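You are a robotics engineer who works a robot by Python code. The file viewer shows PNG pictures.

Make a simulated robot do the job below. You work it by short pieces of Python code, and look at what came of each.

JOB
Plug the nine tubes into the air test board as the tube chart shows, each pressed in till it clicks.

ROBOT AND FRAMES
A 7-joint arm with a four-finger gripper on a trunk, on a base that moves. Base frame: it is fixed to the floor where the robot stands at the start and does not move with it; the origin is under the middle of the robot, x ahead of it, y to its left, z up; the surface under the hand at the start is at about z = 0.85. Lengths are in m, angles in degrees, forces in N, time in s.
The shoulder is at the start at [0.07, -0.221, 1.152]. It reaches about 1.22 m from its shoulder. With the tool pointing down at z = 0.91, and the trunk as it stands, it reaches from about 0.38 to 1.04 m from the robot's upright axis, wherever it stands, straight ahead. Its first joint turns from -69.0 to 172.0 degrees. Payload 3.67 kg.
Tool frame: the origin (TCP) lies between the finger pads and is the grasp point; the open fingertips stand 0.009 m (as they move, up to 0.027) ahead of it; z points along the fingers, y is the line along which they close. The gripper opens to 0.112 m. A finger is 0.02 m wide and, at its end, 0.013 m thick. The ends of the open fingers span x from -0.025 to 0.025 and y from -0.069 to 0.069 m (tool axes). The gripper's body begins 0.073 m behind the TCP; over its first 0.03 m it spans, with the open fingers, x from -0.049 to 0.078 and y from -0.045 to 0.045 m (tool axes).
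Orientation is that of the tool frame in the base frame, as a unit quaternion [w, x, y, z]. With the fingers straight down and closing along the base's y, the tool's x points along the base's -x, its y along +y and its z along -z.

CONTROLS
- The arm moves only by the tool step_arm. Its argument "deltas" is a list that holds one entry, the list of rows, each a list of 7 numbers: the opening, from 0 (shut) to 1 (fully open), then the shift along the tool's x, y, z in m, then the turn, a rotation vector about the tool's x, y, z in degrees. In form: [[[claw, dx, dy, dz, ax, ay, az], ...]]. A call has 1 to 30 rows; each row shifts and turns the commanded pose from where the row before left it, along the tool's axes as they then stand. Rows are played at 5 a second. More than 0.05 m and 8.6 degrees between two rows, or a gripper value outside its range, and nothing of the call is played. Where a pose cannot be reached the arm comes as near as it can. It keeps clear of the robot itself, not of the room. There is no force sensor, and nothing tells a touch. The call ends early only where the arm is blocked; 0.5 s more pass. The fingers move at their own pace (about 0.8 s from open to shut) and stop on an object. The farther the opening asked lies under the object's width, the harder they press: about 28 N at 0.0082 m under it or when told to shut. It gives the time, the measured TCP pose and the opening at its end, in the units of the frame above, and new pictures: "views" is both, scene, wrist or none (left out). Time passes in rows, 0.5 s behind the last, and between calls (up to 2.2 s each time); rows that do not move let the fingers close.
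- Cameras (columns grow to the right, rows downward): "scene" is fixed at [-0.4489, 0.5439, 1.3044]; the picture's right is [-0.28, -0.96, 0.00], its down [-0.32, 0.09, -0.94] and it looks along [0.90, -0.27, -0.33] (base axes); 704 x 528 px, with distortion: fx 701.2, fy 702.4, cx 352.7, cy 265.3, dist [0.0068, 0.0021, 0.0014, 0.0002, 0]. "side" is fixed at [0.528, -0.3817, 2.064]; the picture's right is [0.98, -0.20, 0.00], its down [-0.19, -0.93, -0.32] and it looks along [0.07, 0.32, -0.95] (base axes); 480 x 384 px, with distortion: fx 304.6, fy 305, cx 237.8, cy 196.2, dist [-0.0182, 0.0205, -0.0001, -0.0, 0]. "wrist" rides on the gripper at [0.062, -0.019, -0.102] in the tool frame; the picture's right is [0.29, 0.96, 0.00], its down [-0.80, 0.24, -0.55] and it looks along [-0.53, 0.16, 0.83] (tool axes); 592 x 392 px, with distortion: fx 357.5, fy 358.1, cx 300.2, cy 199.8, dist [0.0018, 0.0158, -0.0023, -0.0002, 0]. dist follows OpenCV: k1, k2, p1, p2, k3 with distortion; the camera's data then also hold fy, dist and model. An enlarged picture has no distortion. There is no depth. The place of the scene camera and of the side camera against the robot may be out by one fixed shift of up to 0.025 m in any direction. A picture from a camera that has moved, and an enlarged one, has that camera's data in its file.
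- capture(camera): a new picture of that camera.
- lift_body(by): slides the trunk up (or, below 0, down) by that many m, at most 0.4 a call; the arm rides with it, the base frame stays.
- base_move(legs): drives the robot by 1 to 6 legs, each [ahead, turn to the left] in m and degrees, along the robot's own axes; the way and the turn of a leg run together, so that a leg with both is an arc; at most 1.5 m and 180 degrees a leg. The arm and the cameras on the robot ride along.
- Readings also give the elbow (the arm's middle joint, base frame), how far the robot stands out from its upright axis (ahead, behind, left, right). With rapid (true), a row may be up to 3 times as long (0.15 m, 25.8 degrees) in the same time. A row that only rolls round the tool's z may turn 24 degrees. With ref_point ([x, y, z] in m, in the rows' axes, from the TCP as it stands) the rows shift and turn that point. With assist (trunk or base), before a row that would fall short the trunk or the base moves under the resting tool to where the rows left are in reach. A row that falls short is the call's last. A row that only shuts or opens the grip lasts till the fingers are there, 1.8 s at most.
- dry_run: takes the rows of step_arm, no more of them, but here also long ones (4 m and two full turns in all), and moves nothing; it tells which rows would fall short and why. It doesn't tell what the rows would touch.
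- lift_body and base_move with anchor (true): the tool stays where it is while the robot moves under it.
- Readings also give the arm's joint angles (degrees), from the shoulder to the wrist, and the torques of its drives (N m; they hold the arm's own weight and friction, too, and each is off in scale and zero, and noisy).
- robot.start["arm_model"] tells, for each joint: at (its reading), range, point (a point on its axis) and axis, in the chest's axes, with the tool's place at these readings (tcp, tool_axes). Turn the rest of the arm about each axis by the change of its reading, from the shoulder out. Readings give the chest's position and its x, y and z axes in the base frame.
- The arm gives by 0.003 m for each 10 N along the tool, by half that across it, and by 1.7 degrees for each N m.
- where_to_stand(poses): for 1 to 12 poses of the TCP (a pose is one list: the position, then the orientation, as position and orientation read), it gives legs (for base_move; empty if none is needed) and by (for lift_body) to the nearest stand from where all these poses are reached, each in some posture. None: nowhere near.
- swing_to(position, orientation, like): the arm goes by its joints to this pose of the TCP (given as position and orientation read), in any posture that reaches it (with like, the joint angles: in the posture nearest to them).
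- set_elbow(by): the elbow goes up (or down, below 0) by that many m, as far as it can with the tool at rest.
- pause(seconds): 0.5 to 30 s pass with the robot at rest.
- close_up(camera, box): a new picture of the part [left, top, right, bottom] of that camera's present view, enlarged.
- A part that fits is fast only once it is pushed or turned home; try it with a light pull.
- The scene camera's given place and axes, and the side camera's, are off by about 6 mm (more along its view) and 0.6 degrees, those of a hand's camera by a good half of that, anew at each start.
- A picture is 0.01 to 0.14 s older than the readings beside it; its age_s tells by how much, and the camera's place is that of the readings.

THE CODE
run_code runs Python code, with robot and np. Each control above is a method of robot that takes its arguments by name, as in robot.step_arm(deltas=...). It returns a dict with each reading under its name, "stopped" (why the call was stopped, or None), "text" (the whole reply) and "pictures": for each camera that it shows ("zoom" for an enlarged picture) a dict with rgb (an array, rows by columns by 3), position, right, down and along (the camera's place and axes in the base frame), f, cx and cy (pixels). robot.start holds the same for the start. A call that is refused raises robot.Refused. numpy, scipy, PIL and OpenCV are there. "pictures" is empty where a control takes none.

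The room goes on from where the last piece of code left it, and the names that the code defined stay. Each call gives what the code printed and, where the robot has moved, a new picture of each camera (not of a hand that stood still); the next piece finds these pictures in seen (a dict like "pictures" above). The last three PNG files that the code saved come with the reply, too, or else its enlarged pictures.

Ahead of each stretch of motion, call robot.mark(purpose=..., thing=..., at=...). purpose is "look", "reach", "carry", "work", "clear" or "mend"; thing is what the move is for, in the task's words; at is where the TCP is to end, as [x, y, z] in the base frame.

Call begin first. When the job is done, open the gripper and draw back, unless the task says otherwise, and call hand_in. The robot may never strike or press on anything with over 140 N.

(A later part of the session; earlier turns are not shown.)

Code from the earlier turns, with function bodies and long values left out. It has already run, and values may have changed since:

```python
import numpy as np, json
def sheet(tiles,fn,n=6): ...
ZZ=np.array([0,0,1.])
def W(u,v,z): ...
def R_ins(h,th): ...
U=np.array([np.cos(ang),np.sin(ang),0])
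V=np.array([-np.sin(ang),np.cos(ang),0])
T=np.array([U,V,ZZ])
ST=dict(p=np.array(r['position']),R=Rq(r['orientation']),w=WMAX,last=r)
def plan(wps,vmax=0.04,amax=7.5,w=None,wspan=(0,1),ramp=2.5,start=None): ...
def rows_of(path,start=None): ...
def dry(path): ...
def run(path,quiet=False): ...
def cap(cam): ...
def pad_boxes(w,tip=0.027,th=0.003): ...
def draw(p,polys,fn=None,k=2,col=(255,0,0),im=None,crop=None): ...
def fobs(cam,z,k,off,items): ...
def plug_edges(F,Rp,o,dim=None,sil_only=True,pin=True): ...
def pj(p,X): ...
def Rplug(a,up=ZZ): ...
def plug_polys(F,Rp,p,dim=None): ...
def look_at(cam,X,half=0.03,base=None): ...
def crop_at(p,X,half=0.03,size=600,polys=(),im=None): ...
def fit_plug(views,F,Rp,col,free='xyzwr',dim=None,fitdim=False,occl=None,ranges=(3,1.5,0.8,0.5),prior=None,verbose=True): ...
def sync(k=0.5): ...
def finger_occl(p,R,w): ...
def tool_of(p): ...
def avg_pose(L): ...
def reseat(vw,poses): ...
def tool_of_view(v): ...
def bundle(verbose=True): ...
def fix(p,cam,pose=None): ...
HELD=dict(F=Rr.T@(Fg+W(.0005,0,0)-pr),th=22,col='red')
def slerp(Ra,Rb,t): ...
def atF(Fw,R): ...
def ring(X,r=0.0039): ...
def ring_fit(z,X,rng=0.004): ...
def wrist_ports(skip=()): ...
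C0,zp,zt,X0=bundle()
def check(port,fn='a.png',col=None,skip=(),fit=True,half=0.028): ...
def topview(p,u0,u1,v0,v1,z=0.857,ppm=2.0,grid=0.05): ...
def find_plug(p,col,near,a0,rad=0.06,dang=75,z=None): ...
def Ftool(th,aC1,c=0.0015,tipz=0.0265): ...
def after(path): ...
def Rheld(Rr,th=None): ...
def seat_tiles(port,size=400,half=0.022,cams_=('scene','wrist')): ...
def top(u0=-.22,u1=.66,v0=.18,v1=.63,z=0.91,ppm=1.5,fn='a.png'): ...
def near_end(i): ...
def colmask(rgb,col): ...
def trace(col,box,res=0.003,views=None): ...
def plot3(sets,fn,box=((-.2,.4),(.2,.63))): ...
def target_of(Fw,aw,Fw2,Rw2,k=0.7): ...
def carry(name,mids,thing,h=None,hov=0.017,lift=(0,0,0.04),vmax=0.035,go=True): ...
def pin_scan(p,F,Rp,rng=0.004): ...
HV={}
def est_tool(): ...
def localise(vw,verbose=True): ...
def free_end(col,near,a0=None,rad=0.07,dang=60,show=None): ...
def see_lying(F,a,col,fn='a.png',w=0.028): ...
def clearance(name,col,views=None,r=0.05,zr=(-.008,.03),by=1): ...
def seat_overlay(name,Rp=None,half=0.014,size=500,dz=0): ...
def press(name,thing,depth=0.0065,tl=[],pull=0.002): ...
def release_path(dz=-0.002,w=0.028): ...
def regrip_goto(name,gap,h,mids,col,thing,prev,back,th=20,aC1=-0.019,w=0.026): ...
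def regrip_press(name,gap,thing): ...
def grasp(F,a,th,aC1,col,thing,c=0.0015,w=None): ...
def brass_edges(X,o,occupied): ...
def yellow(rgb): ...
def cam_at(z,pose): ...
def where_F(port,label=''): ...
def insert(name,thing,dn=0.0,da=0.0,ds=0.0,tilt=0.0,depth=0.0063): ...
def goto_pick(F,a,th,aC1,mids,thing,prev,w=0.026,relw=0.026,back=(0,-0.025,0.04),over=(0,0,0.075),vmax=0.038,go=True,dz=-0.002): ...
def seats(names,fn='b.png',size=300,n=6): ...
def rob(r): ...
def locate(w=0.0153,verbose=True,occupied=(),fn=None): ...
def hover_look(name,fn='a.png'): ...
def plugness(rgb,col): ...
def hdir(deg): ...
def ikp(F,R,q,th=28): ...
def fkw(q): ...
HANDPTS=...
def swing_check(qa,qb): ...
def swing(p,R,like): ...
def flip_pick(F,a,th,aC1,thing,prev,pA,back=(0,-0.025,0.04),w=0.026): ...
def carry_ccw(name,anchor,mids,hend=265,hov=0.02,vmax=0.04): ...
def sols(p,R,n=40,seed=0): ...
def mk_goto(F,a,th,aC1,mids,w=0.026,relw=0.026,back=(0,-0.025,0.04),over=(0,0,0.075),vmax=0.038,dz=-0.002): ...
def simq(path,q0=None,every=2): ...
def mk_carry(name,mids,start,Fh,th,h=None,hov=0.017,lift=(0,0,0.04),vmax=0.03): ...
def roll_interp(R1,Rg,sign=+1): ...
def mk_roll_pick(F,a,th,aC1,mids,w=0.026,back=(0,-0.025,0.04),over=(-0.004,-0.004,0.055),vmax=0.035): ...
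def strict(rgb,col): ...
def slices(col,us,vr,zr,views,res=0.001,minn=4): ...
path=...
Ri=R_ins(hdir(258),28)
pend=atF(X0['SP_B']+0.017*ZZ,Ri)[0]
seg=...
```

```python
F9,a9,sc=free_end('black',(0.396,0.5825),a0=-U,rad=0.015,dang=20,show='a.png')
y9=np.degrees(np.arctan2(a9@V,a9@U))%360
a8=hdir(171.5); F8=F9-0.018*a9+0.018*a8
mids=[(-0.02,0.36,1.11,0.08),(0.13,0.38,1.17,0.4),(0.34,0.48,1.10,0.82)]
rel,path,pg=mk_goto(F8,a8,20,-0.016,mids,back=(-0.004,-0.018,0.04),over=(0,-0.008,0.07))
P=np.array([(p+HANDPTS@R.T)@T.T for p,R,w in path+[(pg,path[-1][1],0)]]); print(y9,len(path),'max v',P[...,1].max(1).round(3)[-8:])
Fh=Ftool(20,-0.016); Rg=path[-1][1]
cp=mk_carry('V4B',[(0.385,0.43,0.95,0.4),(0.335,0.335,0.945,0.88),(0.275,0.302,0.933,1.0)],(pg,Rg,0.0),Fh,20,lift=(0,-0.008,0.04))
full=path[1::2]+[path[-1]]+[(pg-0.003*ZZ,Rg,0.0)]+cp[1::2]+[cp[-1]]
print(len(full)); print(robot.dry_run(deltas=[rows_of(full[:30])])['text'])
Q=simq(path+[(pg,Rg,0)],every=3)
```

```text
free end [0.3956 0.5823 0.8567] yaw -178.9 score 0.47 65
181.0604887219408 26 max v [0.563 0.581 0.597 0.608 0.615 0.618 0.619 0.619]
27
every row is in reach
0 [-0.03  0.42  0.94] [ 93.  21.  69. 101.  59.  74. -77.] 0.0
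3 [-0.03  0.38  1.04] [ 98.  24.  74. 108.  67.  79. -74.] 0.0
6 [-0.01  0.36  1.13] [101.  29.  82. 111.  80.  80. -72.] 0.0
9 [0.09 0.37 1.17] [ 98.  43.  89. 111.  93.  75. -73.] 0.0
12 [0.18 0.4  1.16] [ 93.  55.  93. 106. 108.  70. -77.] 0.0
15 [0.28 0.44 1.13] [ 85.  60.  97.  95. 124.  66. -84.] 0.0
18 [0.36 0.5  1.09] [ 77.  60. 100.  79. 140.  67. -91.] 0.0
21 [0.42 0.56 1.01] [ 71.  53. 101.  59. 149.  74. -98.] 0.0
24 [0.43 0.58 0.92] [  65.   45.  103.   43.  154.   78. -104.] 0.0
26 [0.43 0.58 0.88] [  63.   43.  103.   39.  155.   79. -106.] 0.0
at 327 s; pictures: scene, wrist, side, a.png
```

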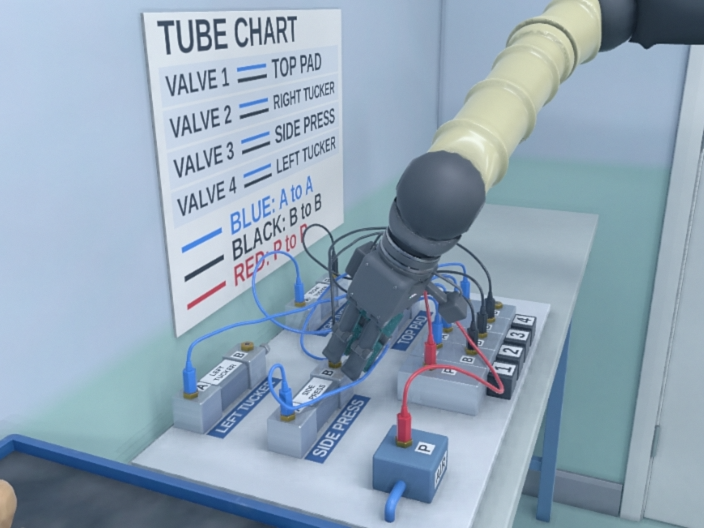

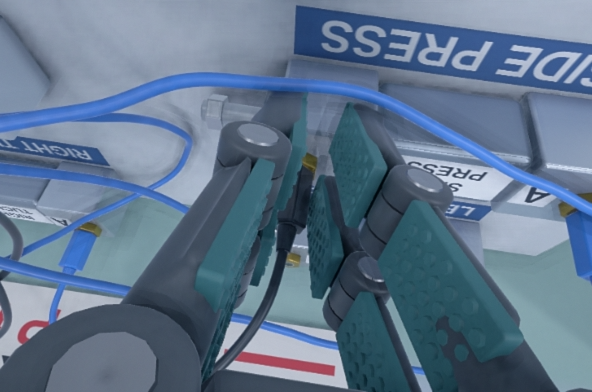

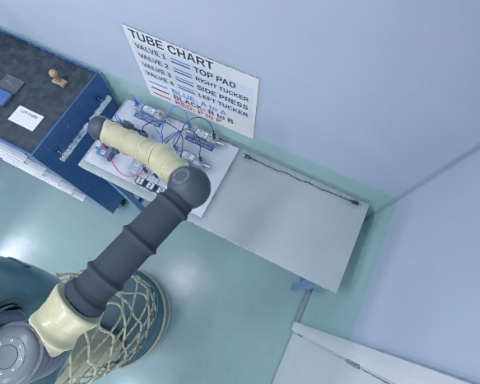

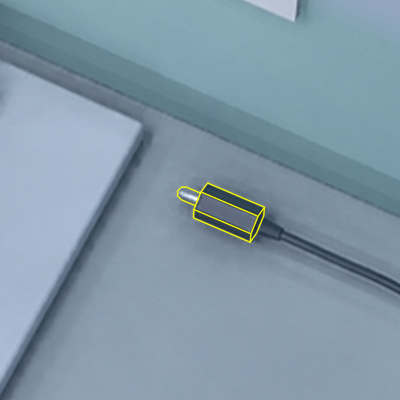

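```python
ok=goto_pick(F8,a8,20,-0.016,mids,'last black tube, for VALVE 4 B','black tube in SIDE PRESS B',back=(-0.004,-0.018,0.04),over=(0,-0.008,0.07))
Fw,aw,Fw2,Rw2=see_lying(F9,a9,'black',w=0.026)
vw_=look_at('wrist',Fw-0.012*aw,0.03)
sheet([crop_at(vw_,Fw-0.012*aw,0.028,450,polys=plug_polys(Fw,Rplug(aw),vw_)),crop_at(vw_,Fw-0.012*aw,0.028,450,polys=plug_polys(Fw2,Rw2,vw_)),crop_at(look_at('side',ST['p']+0.08*U,0.13),ST['p']+0.08*U,0.13,450)],'c.png',3)
seats(['SP_B','V3B','SP_A','V3A'])
```

```text
26 every row is in reach
n 26 t 333.4 tcp [0.4319 0.5812 0.9055] d_mm [ 1.   1.1 -0.3] d_deg [-0.09  0.25 -0.1 ] w 0.0256 q [61.0, 43.9, 111.9, 41.7, 147.6, 79.4, -101.8] 
edges [31] median mm 0.032 inl 1.0
plug [0.3952 0.5819 0.8567] yaw -179.4 shift mm [-0.5 -0.4  0. ] | free fit [0.3944 0.5822 0.8556] [-0.9998 -0.0073 -0.0188]
at 333 s; pictures: scene, wrist, side, a.png, c.png, b.png
```

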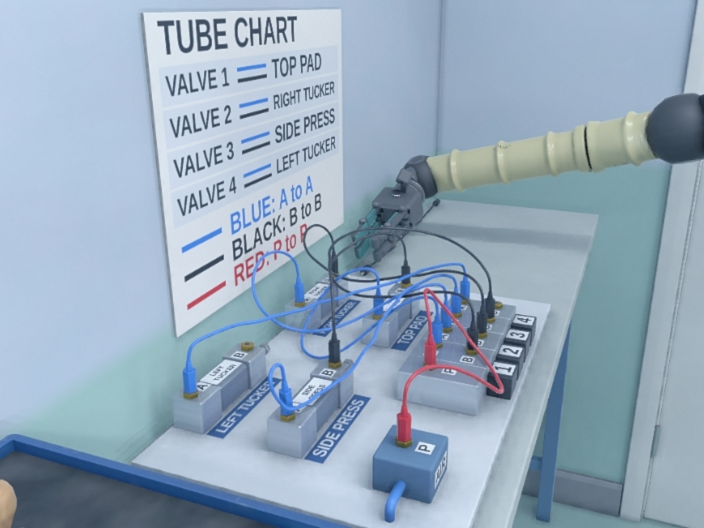

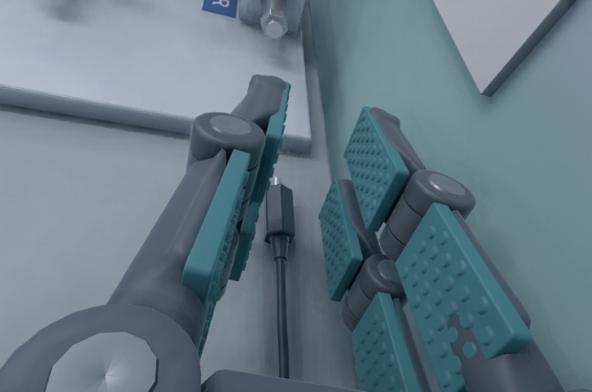

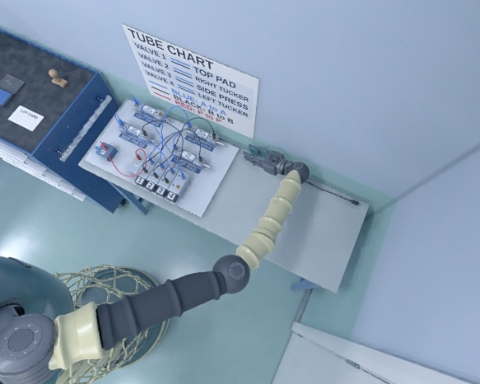

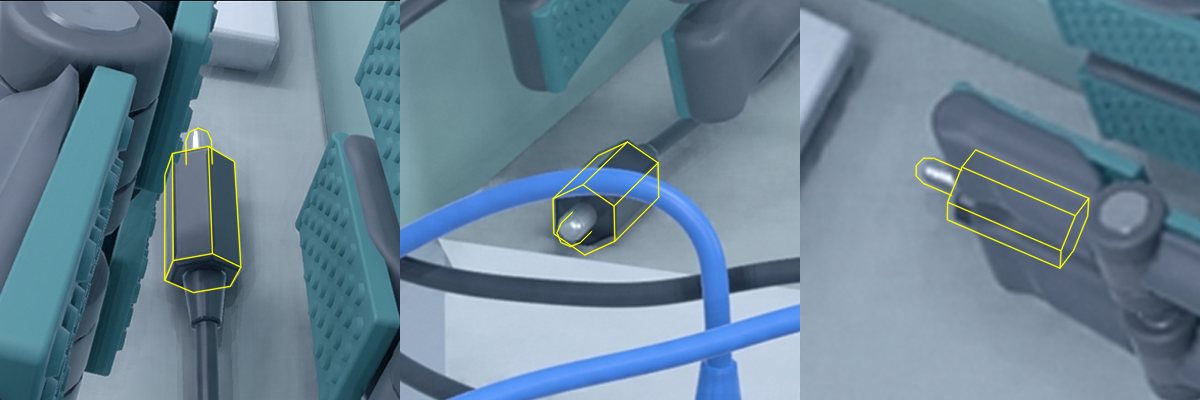

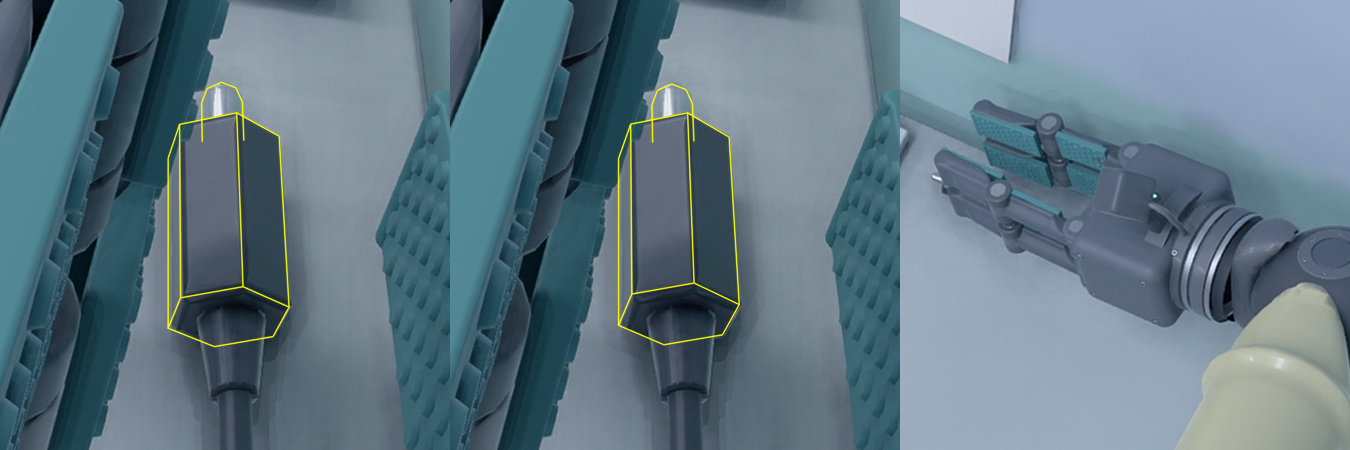

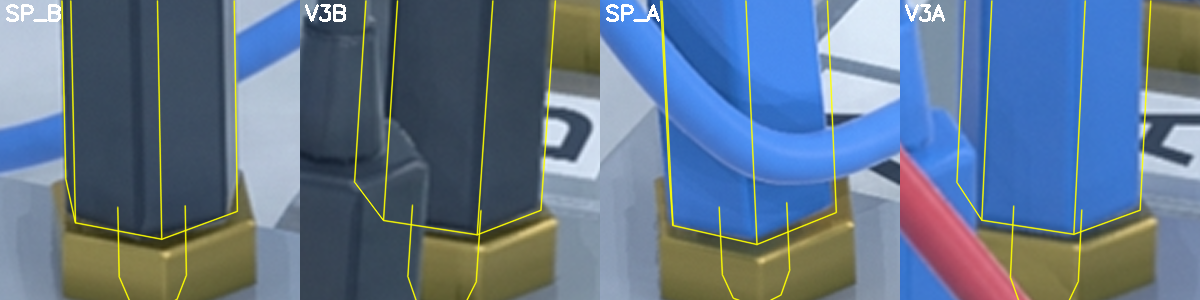

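```python
Ft,at=target_of(Fw,aw,Fw2,Rw2,0.5); Ft=Ft-0.018*at+0.018*a8
grasp(Ft,a8,20,-0.016,'black','last black tube, for VALVE 4 B',w=0.024)
pr,Rr=est_tool(); Fh=pr+Rr@HELD['F']; vw_=look_at('wrist',Fh+0.012*U,0.03)
sheet([crop_at(vw_,Fh+0.012*U,0.03,500,polys=plug_polys(Fh,Rheld(Rr),vw_)),crop_at(look_at('scene',Fh,0.03),Fh,0.03,500,polys=plug_polys(Fh,Rheld(Rr),look_at('scene',Fh,0.03)))],'b.png',2)
ok=carry('V4B',[(0.385,0.43,0.95,0.4),(0.335,0.335,0.945,0.88),(0.275,0.302,0.933,1.0)],'last black tube, to VALVE 4 B',vmax=0.03,lift=(0,-0.008,0.04))
if ok: dn=hover_look('V4B')
```

```text
n 5 t 334.9 tcp [0.4278 0.5813 0.8848] d_mm [1.2 1.3 1.2] d_deg [ 0.1  -0.12 -0.16] w 0.0151 q [60.2, 42.4, 111.8, 39.6, 147.4, 79.5, -103.5] 
23 every row is in reach
n 23 t 340.0 tcp [0.2272 0.2844 0.9577] d_mm [ 2.2 -1.3  0.3] d_deg [-0.43  0.25 -0.04] w 0.0151 q [72.7, 58.1, 93.5, 128.3, 56.9, 80.9, -105.7] 
holes [] outlines {'V4B': 8, 'V2B': 13, 'V1B': 20} shift [ 0.1 -0.9  0.8] sd [0.27 0.5  0.49]
hand says F-port mm [ 0.2 -1.4 17.9]
pin scan dn mm -0.15
at 340 s; pictures: scene, wrist, side, b.png, a.png
```

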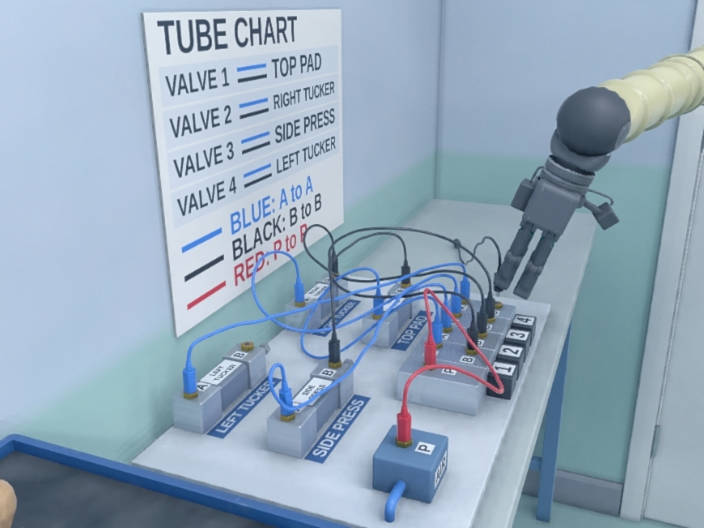

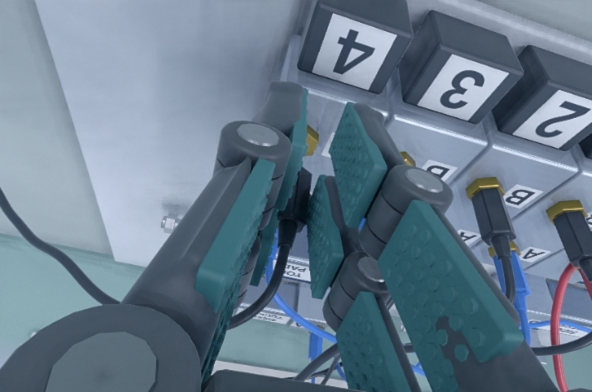

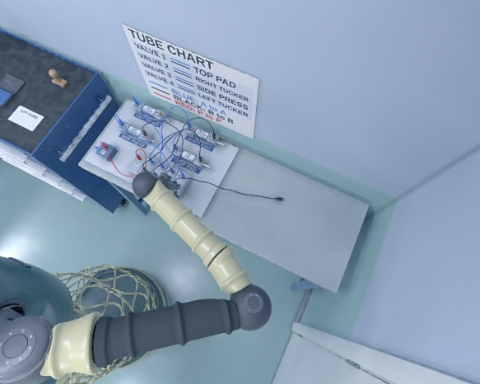

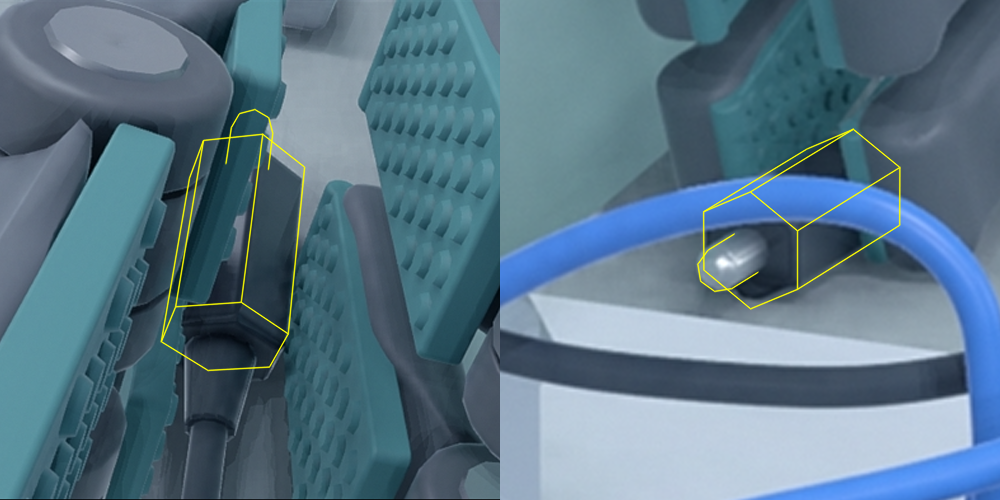

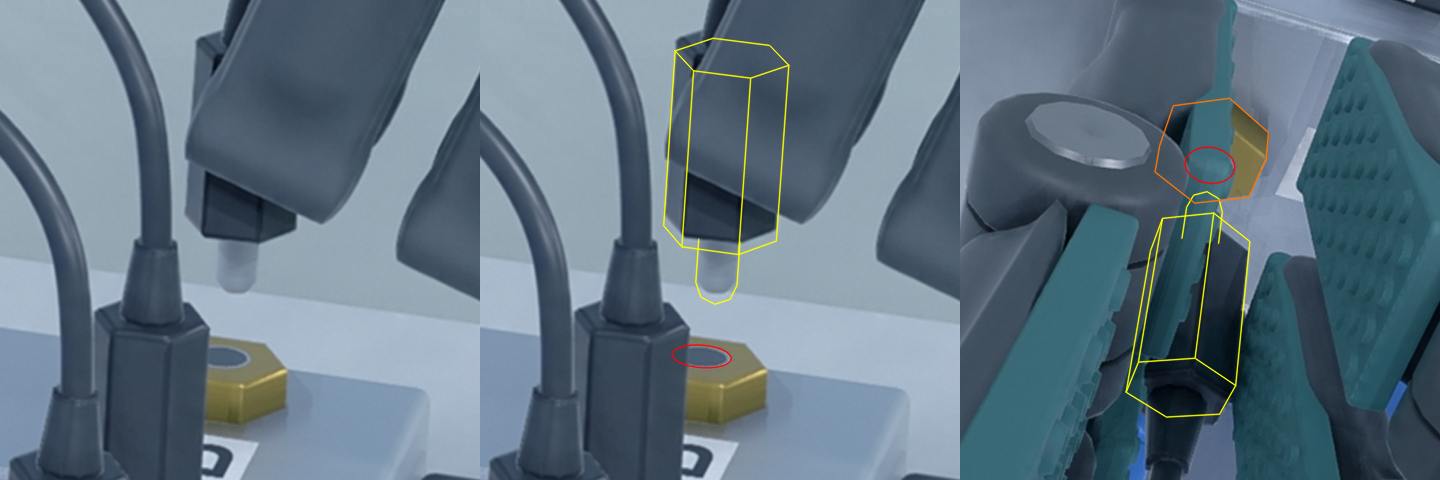

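```python
ok=insert('V4B','black tube in VALVE 4 B',dn=-0.0001,da=-0.0012,depth=0.0065)
if ok: F,a,sc=free_end('black',(0.63,0.46),rad=0.05,show='b.png')
```

```text
entered? F-port mm [ 0.1 -0.1  6.3] marks 3 torque1 31.7
pressed F-port mm [ 0.1 -0.4  0.3] marks 3 torque1 28.04
pulled F-port mm [-0.  -0.1 -0. ] marks 3 torque1 36.75
HOLDS
free end [0.6262 0.4711 0.8567] yaw 21.0 score 0.81 66
at 343 s; pictures: scene, wrist, side, a.png, b.png
```

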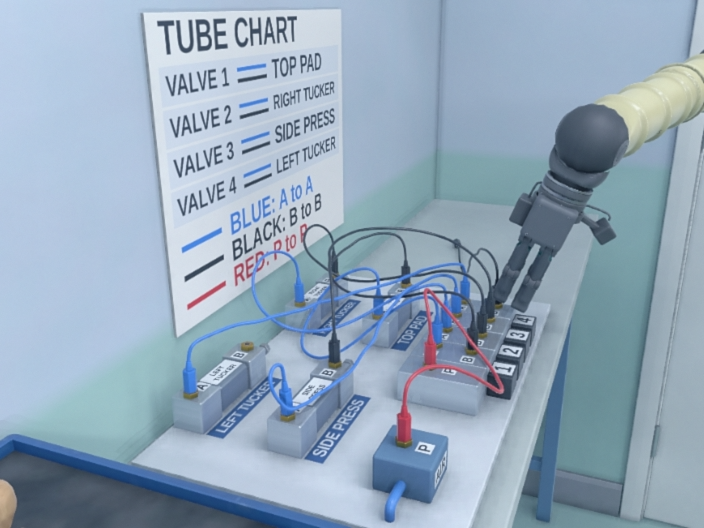

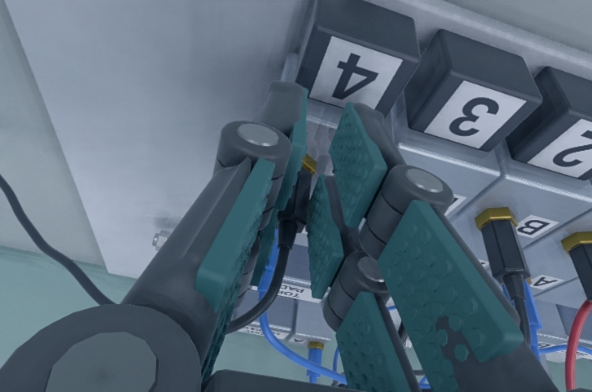

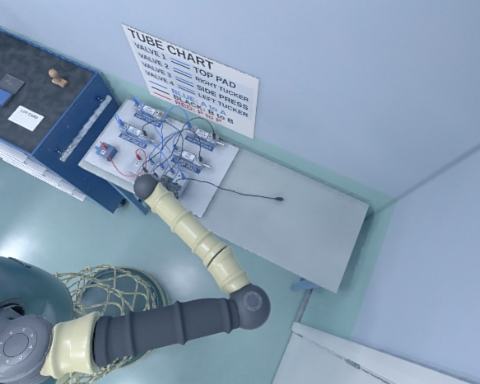

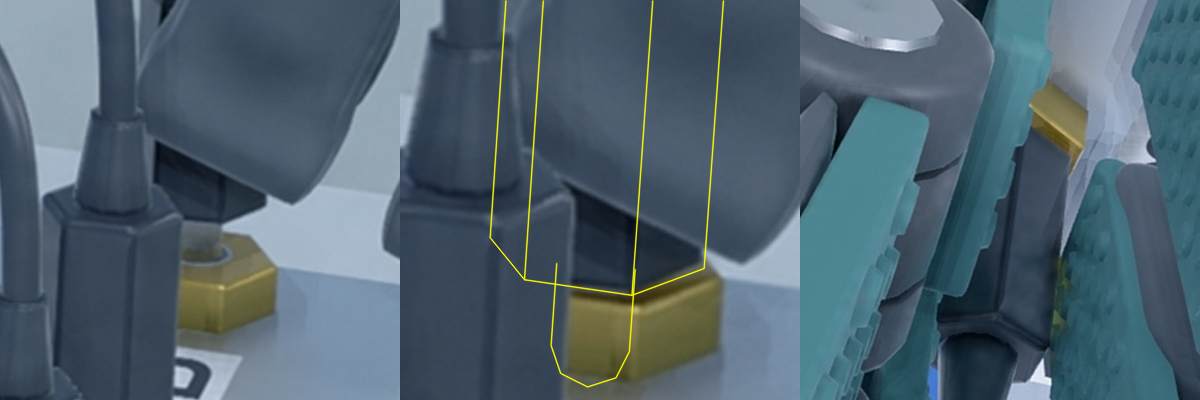

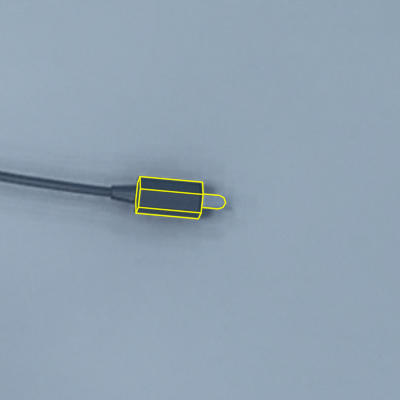

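```python
rel,path,pg,okp=mk_roll_pick(F,a,28,-0.015,[(0.26,0.25,1.04,0.08,0.05),(0.375,0.295,1.07,0.36,0.35),(0.50,0.38,1.04,0.68,0.7)])
assert okp and len(path)<=35
robot.mark(purpose='clear',thing='black tube in VALVE 4 B',at=list(path[4][0])); run(rel+path[:5],True)
robot.mark(purpose='reach',thing='black tube, free end for LEFT TUCKER B',at=list(pg)); run(path[5:])
Fw,aw,Fw2,Rw2=see_lying(F,a,'black',w=0.026)
vw_=look_at('wrist',Fw-0.012*aw,0.03)
sheet([crop_at(vw_,Fw-0.012*aw,0.028,500,polys=plug_polys(Fw,Rplug(aw),vw_)),crop_at(vw_,Fw-0.012*aw,0.028,500,polys=plug_polys(Fw2,Rw2,vw_))],'b.png',2)
p=top(-.22,.32,.26,.63,z=0.95,ppm=2.2,fn='c.png')
```

```text
roll 238 tilt 57
34 max v 0.501 min z per row [0.91 0.99 1.02 1.02 1.03 1.02 1.02 1.   0.98 0.96 0.93 0.87]
every row is in reach
n 29 t 351.2 tcp [0.6009 0.46   0.9087] d_mm [ 2.5 -0.5  1. ] d_deg [-0.08 -0.23 -0.22] w 0.0259 q [49.6, 56.4, 114.6, 93.3, 8.2, 99.0, 104.7] 
edges [33] median mm 0.018 inl 1.0
plug [0.6245 0.4722 0.8567] yaw 20.9 shift mm [-1.7  1.2  0. ] | free fit [0.6248 0.4723 0.856 ] [ 0.935   0.3542 -0.0191]
at 351 s; pictures: scene, wrist, side, a.png, b.png, c.png
```

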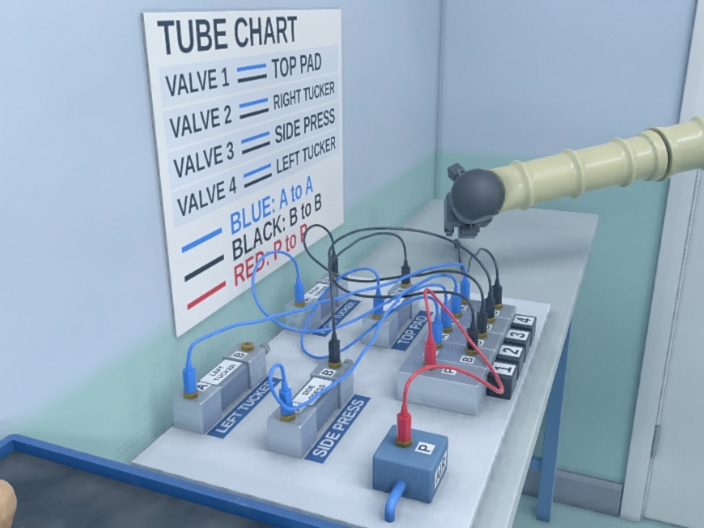

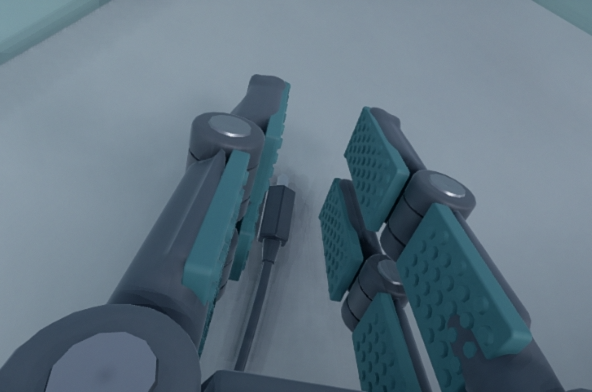

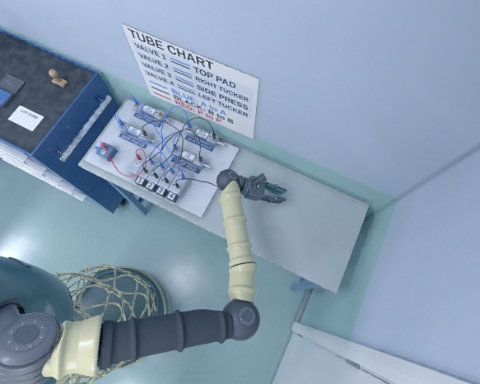

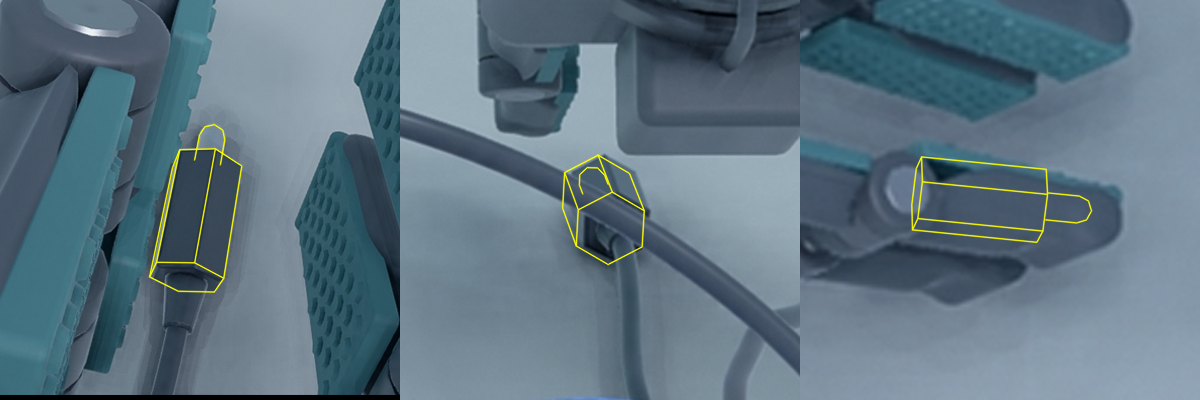

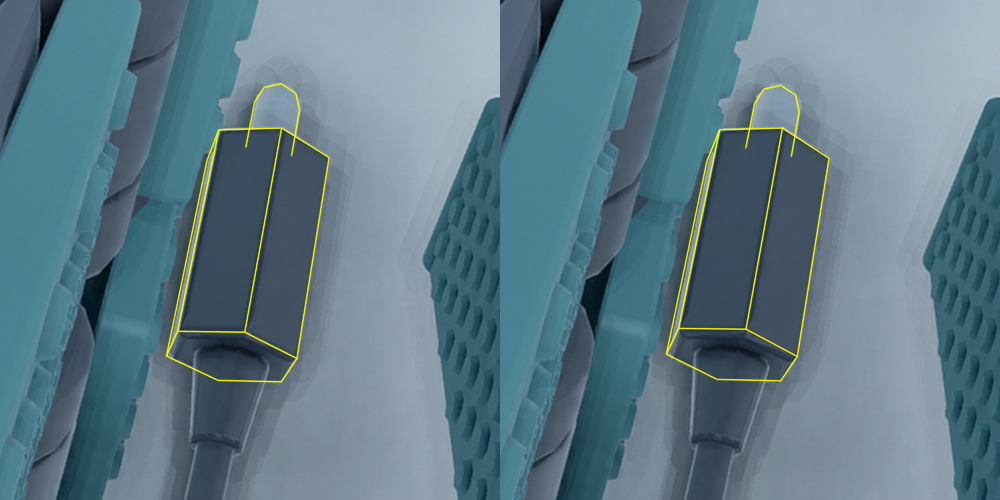

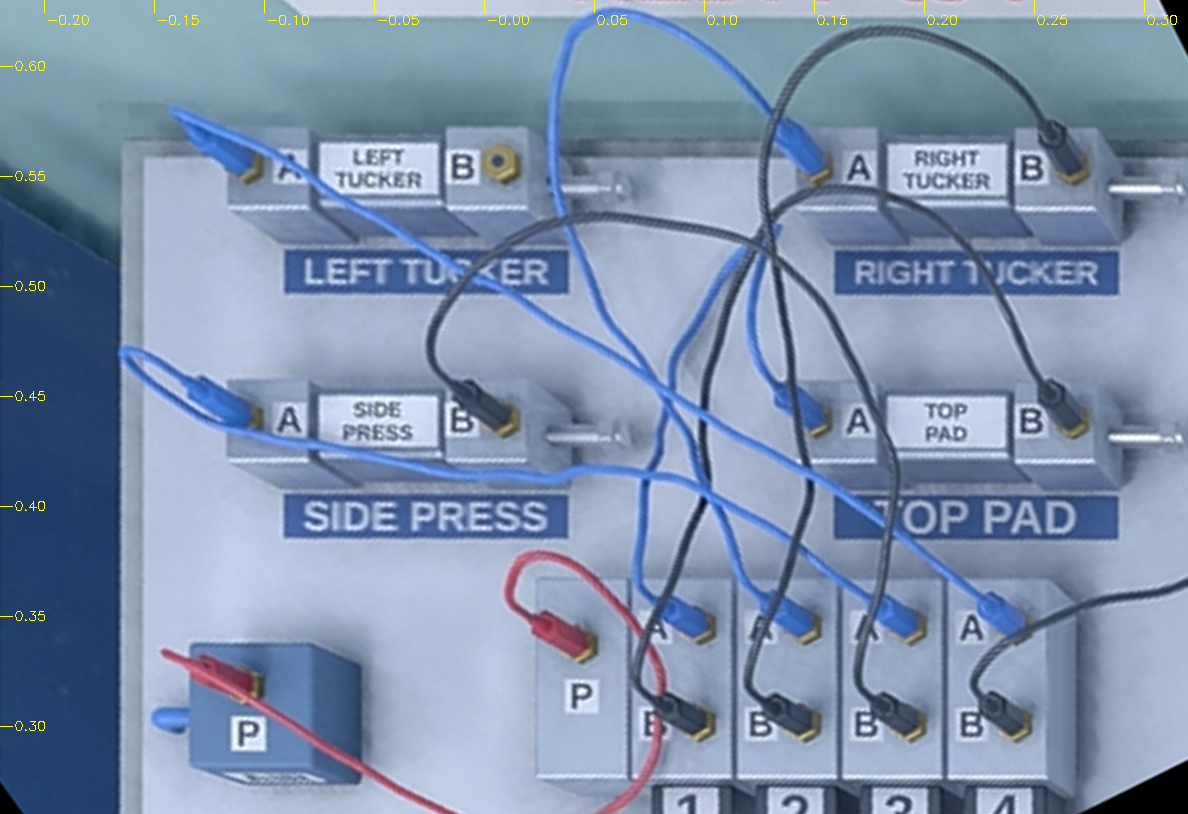

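```python
Ft,at=target_of(Fw,aw,Fw2,Rw2,0.5)
grasp(Ft,at,28,-0.015,'black','black tube, free end for LEFT TUCKER B',w=0.022)
path,okp=carry_ccw('LT_B','V4B',[(0.58,0.455,1.0,.33,27),(0.485,0.45,1.125,.62,62),(0.32,0.465,1.2,.72,130),(0.15,0.505,1.195,.85,195),(0.02,0.55,1.125,.98,240),(-0.018,0.577,1.02,1,250)],hend=250,hov=0.017)
Q=simq(path,every=3)
```

```text
n 5 t 352.8 tcp [0.6014 0.4631 0.8867] d_mm [ 2.2 -0.1  1.4] d_deg [-0.16 -0.21 -0.1 ] w 0.0151 q [49.1, 55.4, 113.7, 91.3, 7.7, 97.6, 105.8] 
39 span [0.4  0.37 0.36 0.35 0.35 0.34 0.34 0.33 0.34 0.36 0.37 0.38 0.36] max 0.399 max v 0.593
every row is in reach
0 [0.6  0.46 0.9 ] [ 49.  55. 114.  92.   9.  98. 105.] 0.0
3 [0.58 0.46 1.  ] [ 54.  60. 123.  99.  31. 100.  95.] 0.0
6 [0.55 0.45 1.09] [ 60.  61. 130.  98.  53. 102.  78.] 0.0
9 [0.5  0.46 1.15] [ 66.  57. 133.  93.  69. 109.  59.] 0.0
12 [0.44 0.46 1.19] [ 71.  52. 131.  91.  74. 114.  40.] 0.0
15 [0.38 0.47 1.22] [ 79.  48. 124.  89.  80. 115.  22.] 5.8
18 [0.31 0.48 1.24] [ 85.  43. 116.  86.  85. 115.   3.] 3.6
21 [0.24 0.48 1.24] [ 89.  38. 109.  85.  84. 115. -17.] 1.7
24 [0.17 0.49 1.23] [ 91.  31. 105.  84.  81. 115. -37.] 0.0
27 [0.11 0.5  1.22] [ 93.  26. 102.  84.  77. 112. -57.] 0.0
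30 [0.04 0.52 1.19] [ 93.  21.  97.  85.  69. 104. -75.] 0.0
33 [-0.02  0.54  1.11] [ 89.  18.  92.  84.  62.  93. -88.] 0.0
36 [-0.03  0.55  0.99] [ 83.  17.  88.  82.  56.  84. -90.] 0.0
38 [-0.03  0.55  0.95] [ 81.  17.  87.  80.  54.  82. -90.] 0.0
at 353 s; pictures: scene, wrist, side
```

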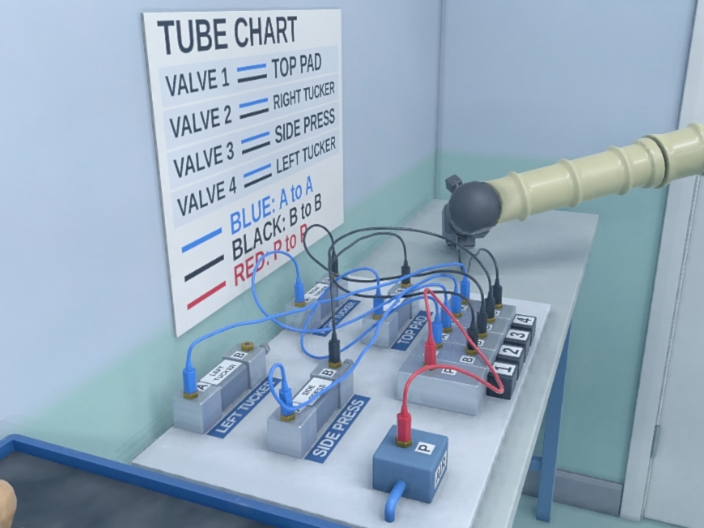

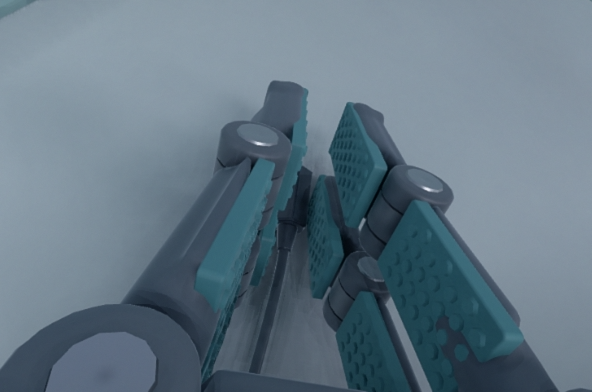

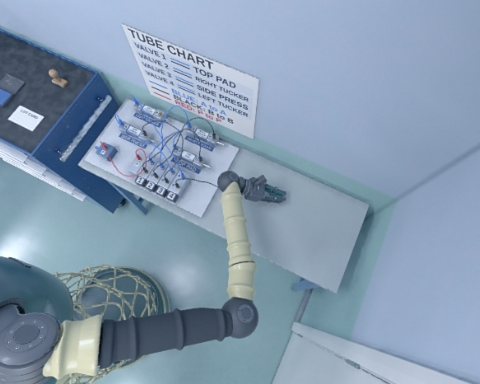

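```python
assert okp
Ri=R_ins(hdir(250),28); pend=atF(X0['LT_B']+0.017*ZZ,Ri)[0]
robot.mark(purpose='carry',thing='black tube, to LEFT TUCKER B',at=list(pend))
run(path[:28])
seg=plan([(path[30][0],path[30][1]),(path[32][0],path[32][1]),atF(W(-0.019,0.578,0.99),Ri)],vmax=0.035,amax=8.2,ramp=1.5)
run(seg)
```

```text
n 28 t 358.9 tcp [0.106  0.5027 1.2208] d_mm [-0.3 -0.3 -2.4] d_deg [ 0.16 -0.1  -0.04] w 0.0151 q [107.2, 25.8, 80.0, 83.6, 91.5, 98.5, -55.3] 
n 10 t 361.3 tcp [-0.0291  0.5513  1.0154] d_mm [-0.2  0.6 -1.3] d_deg [ 0.1   0.12 -0.21] w 0.0151 q [95.6, 15.4, 72.0, 82.0, 68.8, 74.9, -85.3]
at 361 s; pictures: scene, wrist, side
```

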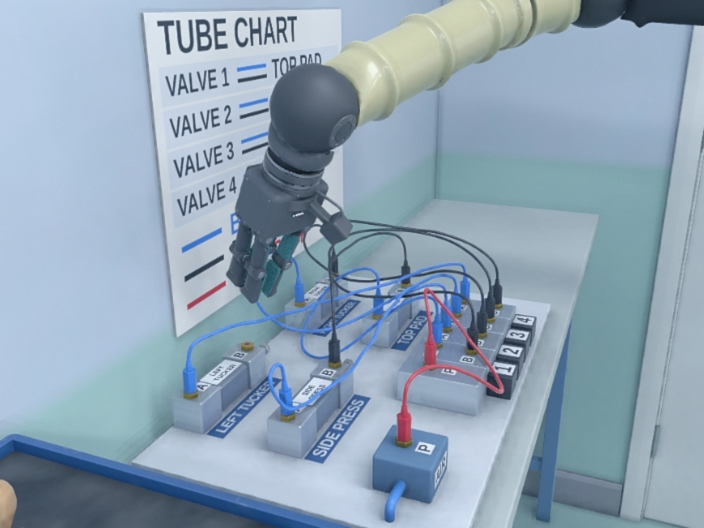

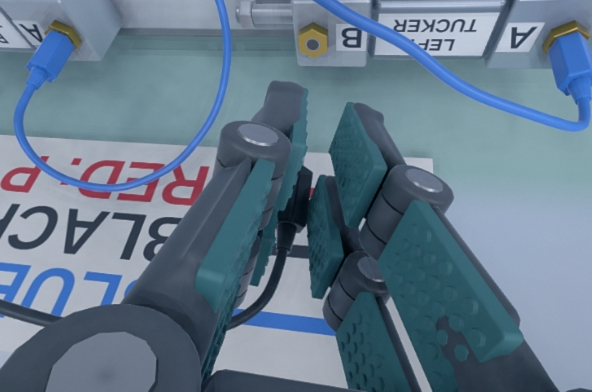

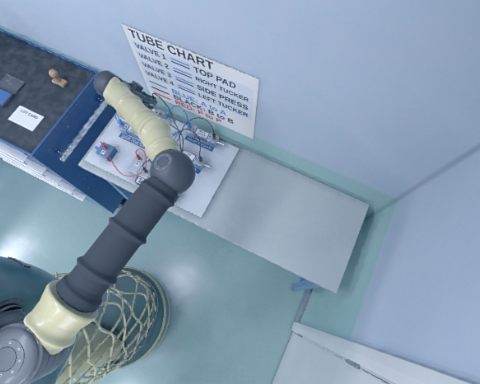

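```python
run(plan([atF(W(-0.019,0.579,0.945),Ri),atF(X0['LT_B']+0.017*ZZ,Ri)],vmax=0.018,ramp=1.4))
dn=hover_look('LT_B')
```

```text
n 5 t 362.9 tcp [-0.0269  0.551   0.9491] d_mm [ 0.4  1.1 -2.6] d_deg [ 0.12  0.14 -0.32] w 0.0151 q [92.3, 14.4, 69.3, 80.4, 66.1, 71.4, -83.3] 
holes [] outlines {'RT_A': 12, 'LT_B': 10} shift [-0.3  0.  -0.3] sd [0.29 0.53 0.48]
hand says F-port mm [-0.4  0.1 16.3]
pin scan dn mm 3.74
at 363 s; pictures: scene, wrist, side, a.png
```

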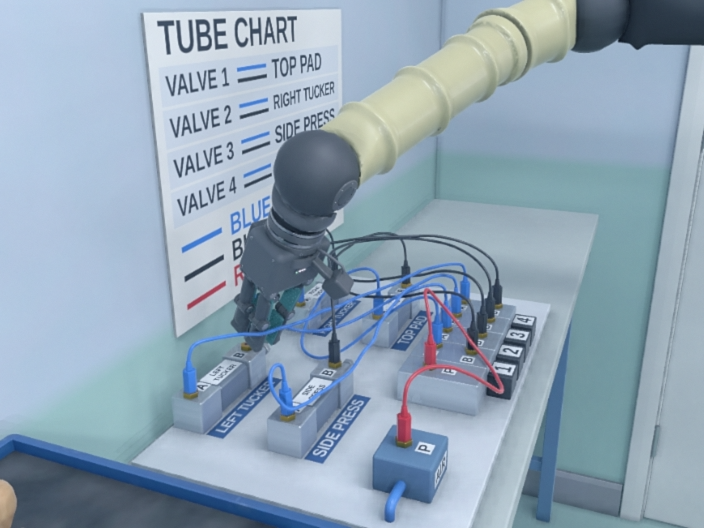

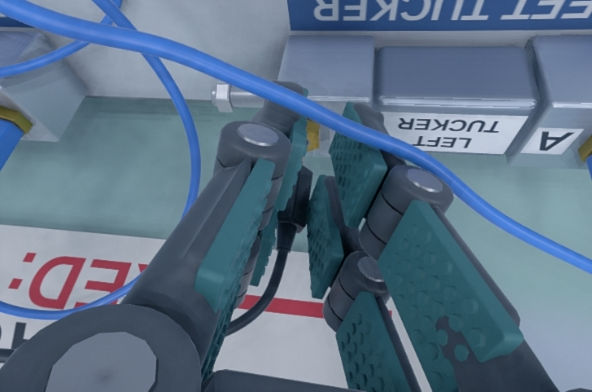

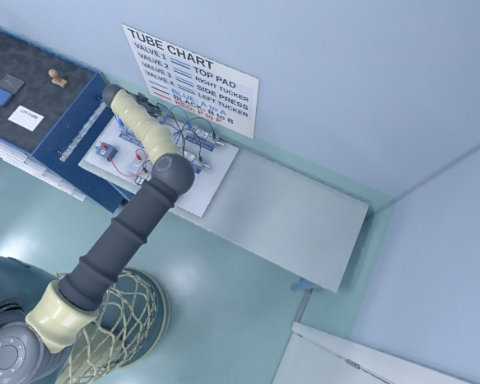

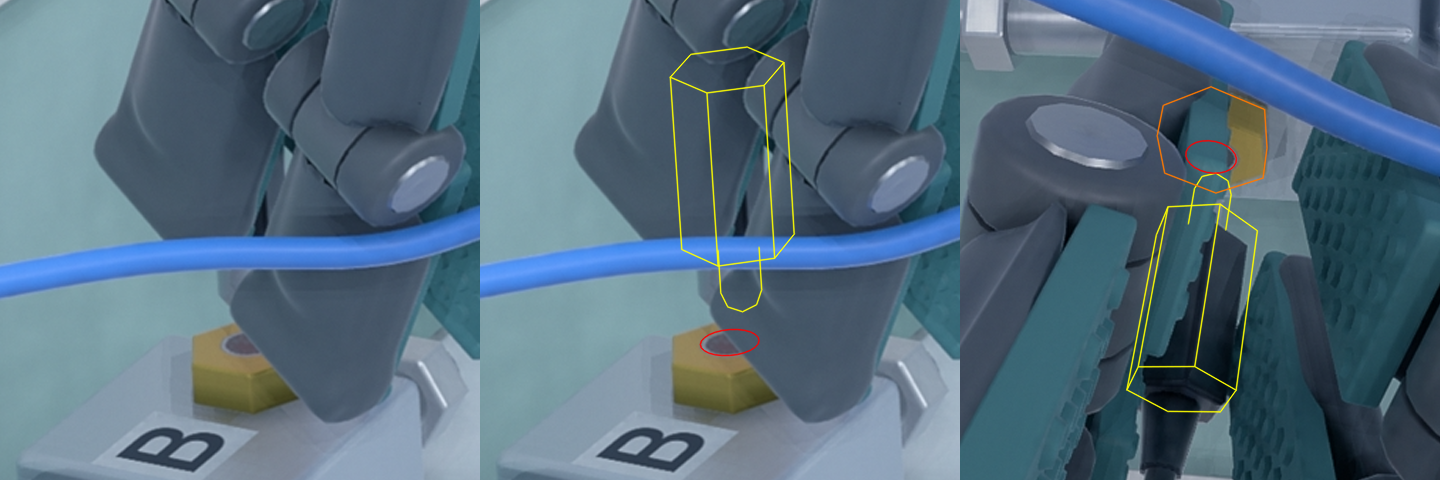

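```python
Fh,Rp=HV['Fh'],HV['Rp']; port=X0['LT_B']
sc_=look_at('scene',Fh-0.006*ZZ,0.016); wr_=look_at('wrist',Fh+0.012*ZZ,0.026)
pl=lambda p:plug_polys(Fh,Rp,p)+[(ring(port),(255,0,0))]
sheet([crop_at(sc_,Fh-0.006*ZZ,0.016,480),crop_at(sc_,Fh-0.006*ZZ,0.016,480,polys=pl(sc_)),crop_at(wr_,Fh+0.012*ZZ,0.026,480,polys=pl(wr_))],'a.png',3)
```

```text
at 363 s; pictures: a.png
```

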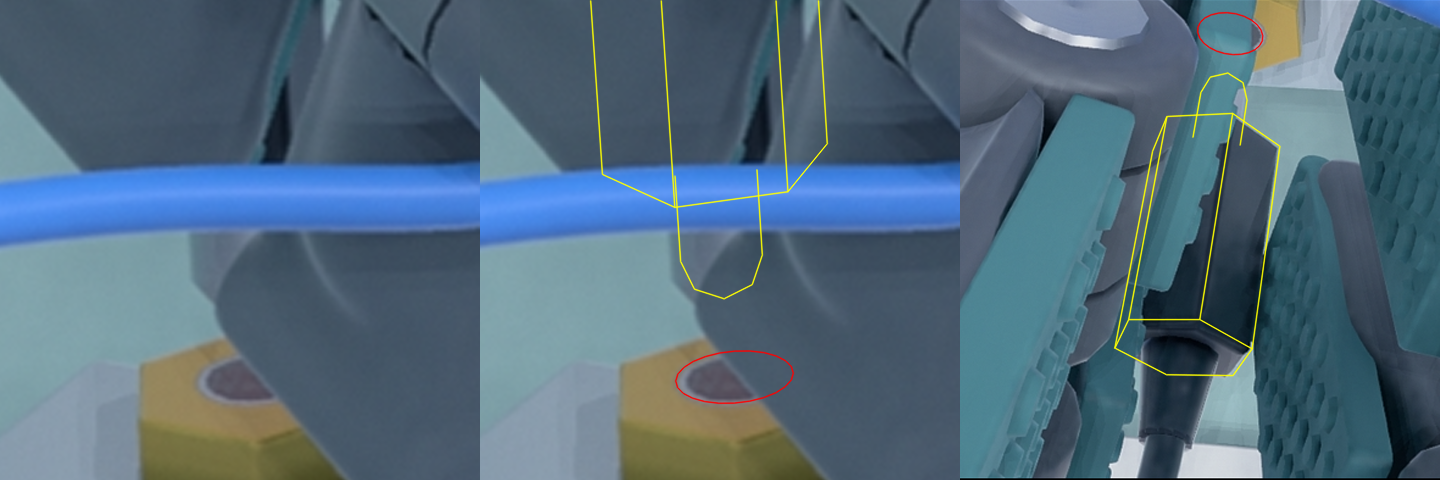

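```python
ok=insert('LT_B','black tube in LEFT TUCKER B',dn=-0.0006,da=0.0006,depth=0.0066)
```

```text
entered? F-port mm [-0.   0.4  6.3] marks 2 torque1 49.98
pressed F-port mm [-0.2  0.1 -0.8] marks 1 torque1 43.23
pulled F-port mm [-0.1  0.2 -0.8] marks 1 torque1 54.59
HOLDS
at 366 s; pictures: scene, wrist, side, a.png
```

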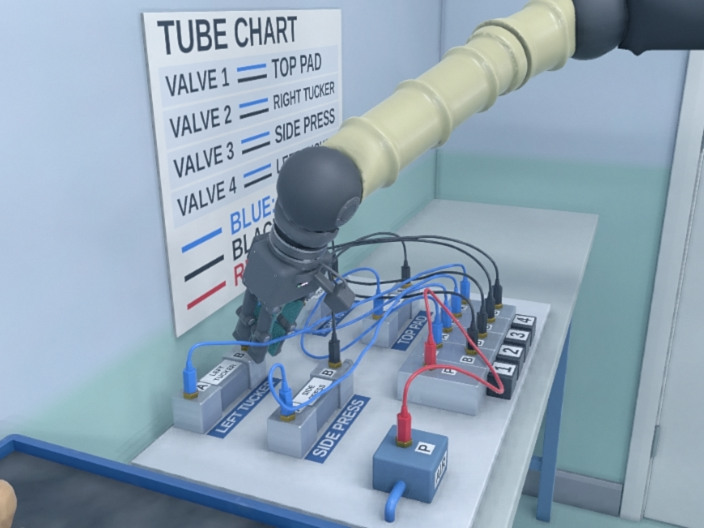

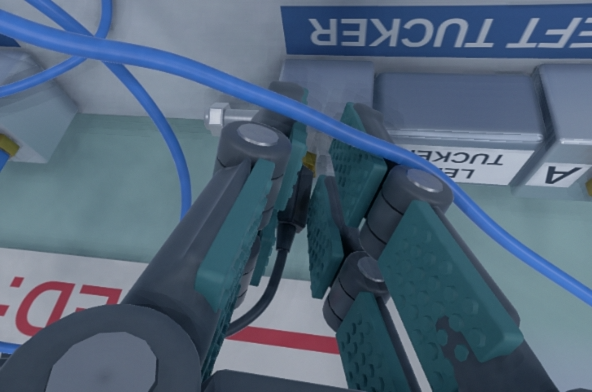

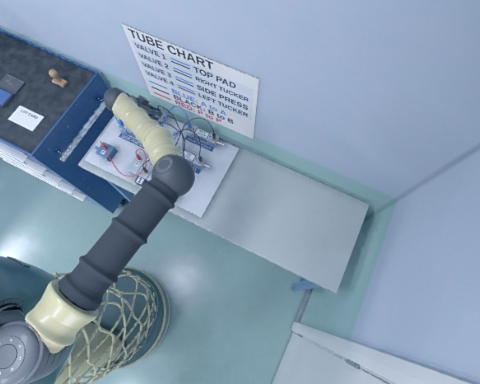

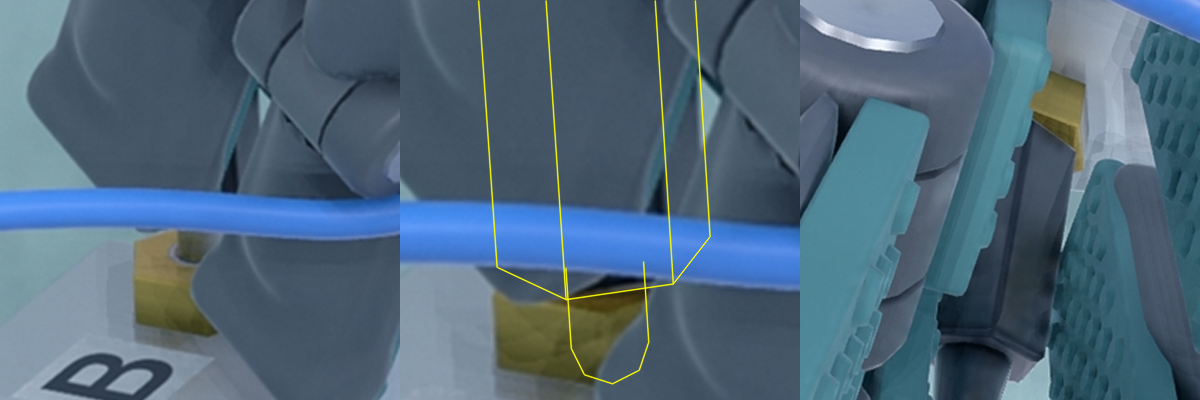

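```python
rel=release_path(w=0.026); p1,R1,_=after(rel)
path=plan([(p1+W(-0.005,-0.013,0.04),R1),(W(-0.055,0.49,1.08),R1),(W(-0.07,0.35,1.19),R1)],vmax=0.035,start=after(rel),w=0.112,wspan=(0.55,1.0))
t=dry(rel+path); print(len(path),t); assert 'every' in t
robot.mark(purpose='clear',thing='black tube in LEFT TUCKER B',at=list(path[-1][0])); run(rel+path)
seats(['VP','AIR','V1A','V1B','V2A','V2B','V3A','V3B','V4A'],fn='a.png',size=400,n=3)
seats(['V4B','TP_A','TP_B','RT_A','RT_B','SP_A','SP_B','LT_A','LT_B'],fn='b.png',size=400,n=3)
```

```text
12 every row is in reach
n 14 t 369.2 tcp [-0.0693  0.3505  1.1888] d_mm [ 0.7  0.5 -1.2] d_deg [ 0.3  -0.23  0.18] w 0.1118 q [108.3, 17.9, 79.9, 107.9, 78.8, 90.8, -69.0]
at 369 s; pictures: scene, wrist, side, a.png, b.png
```

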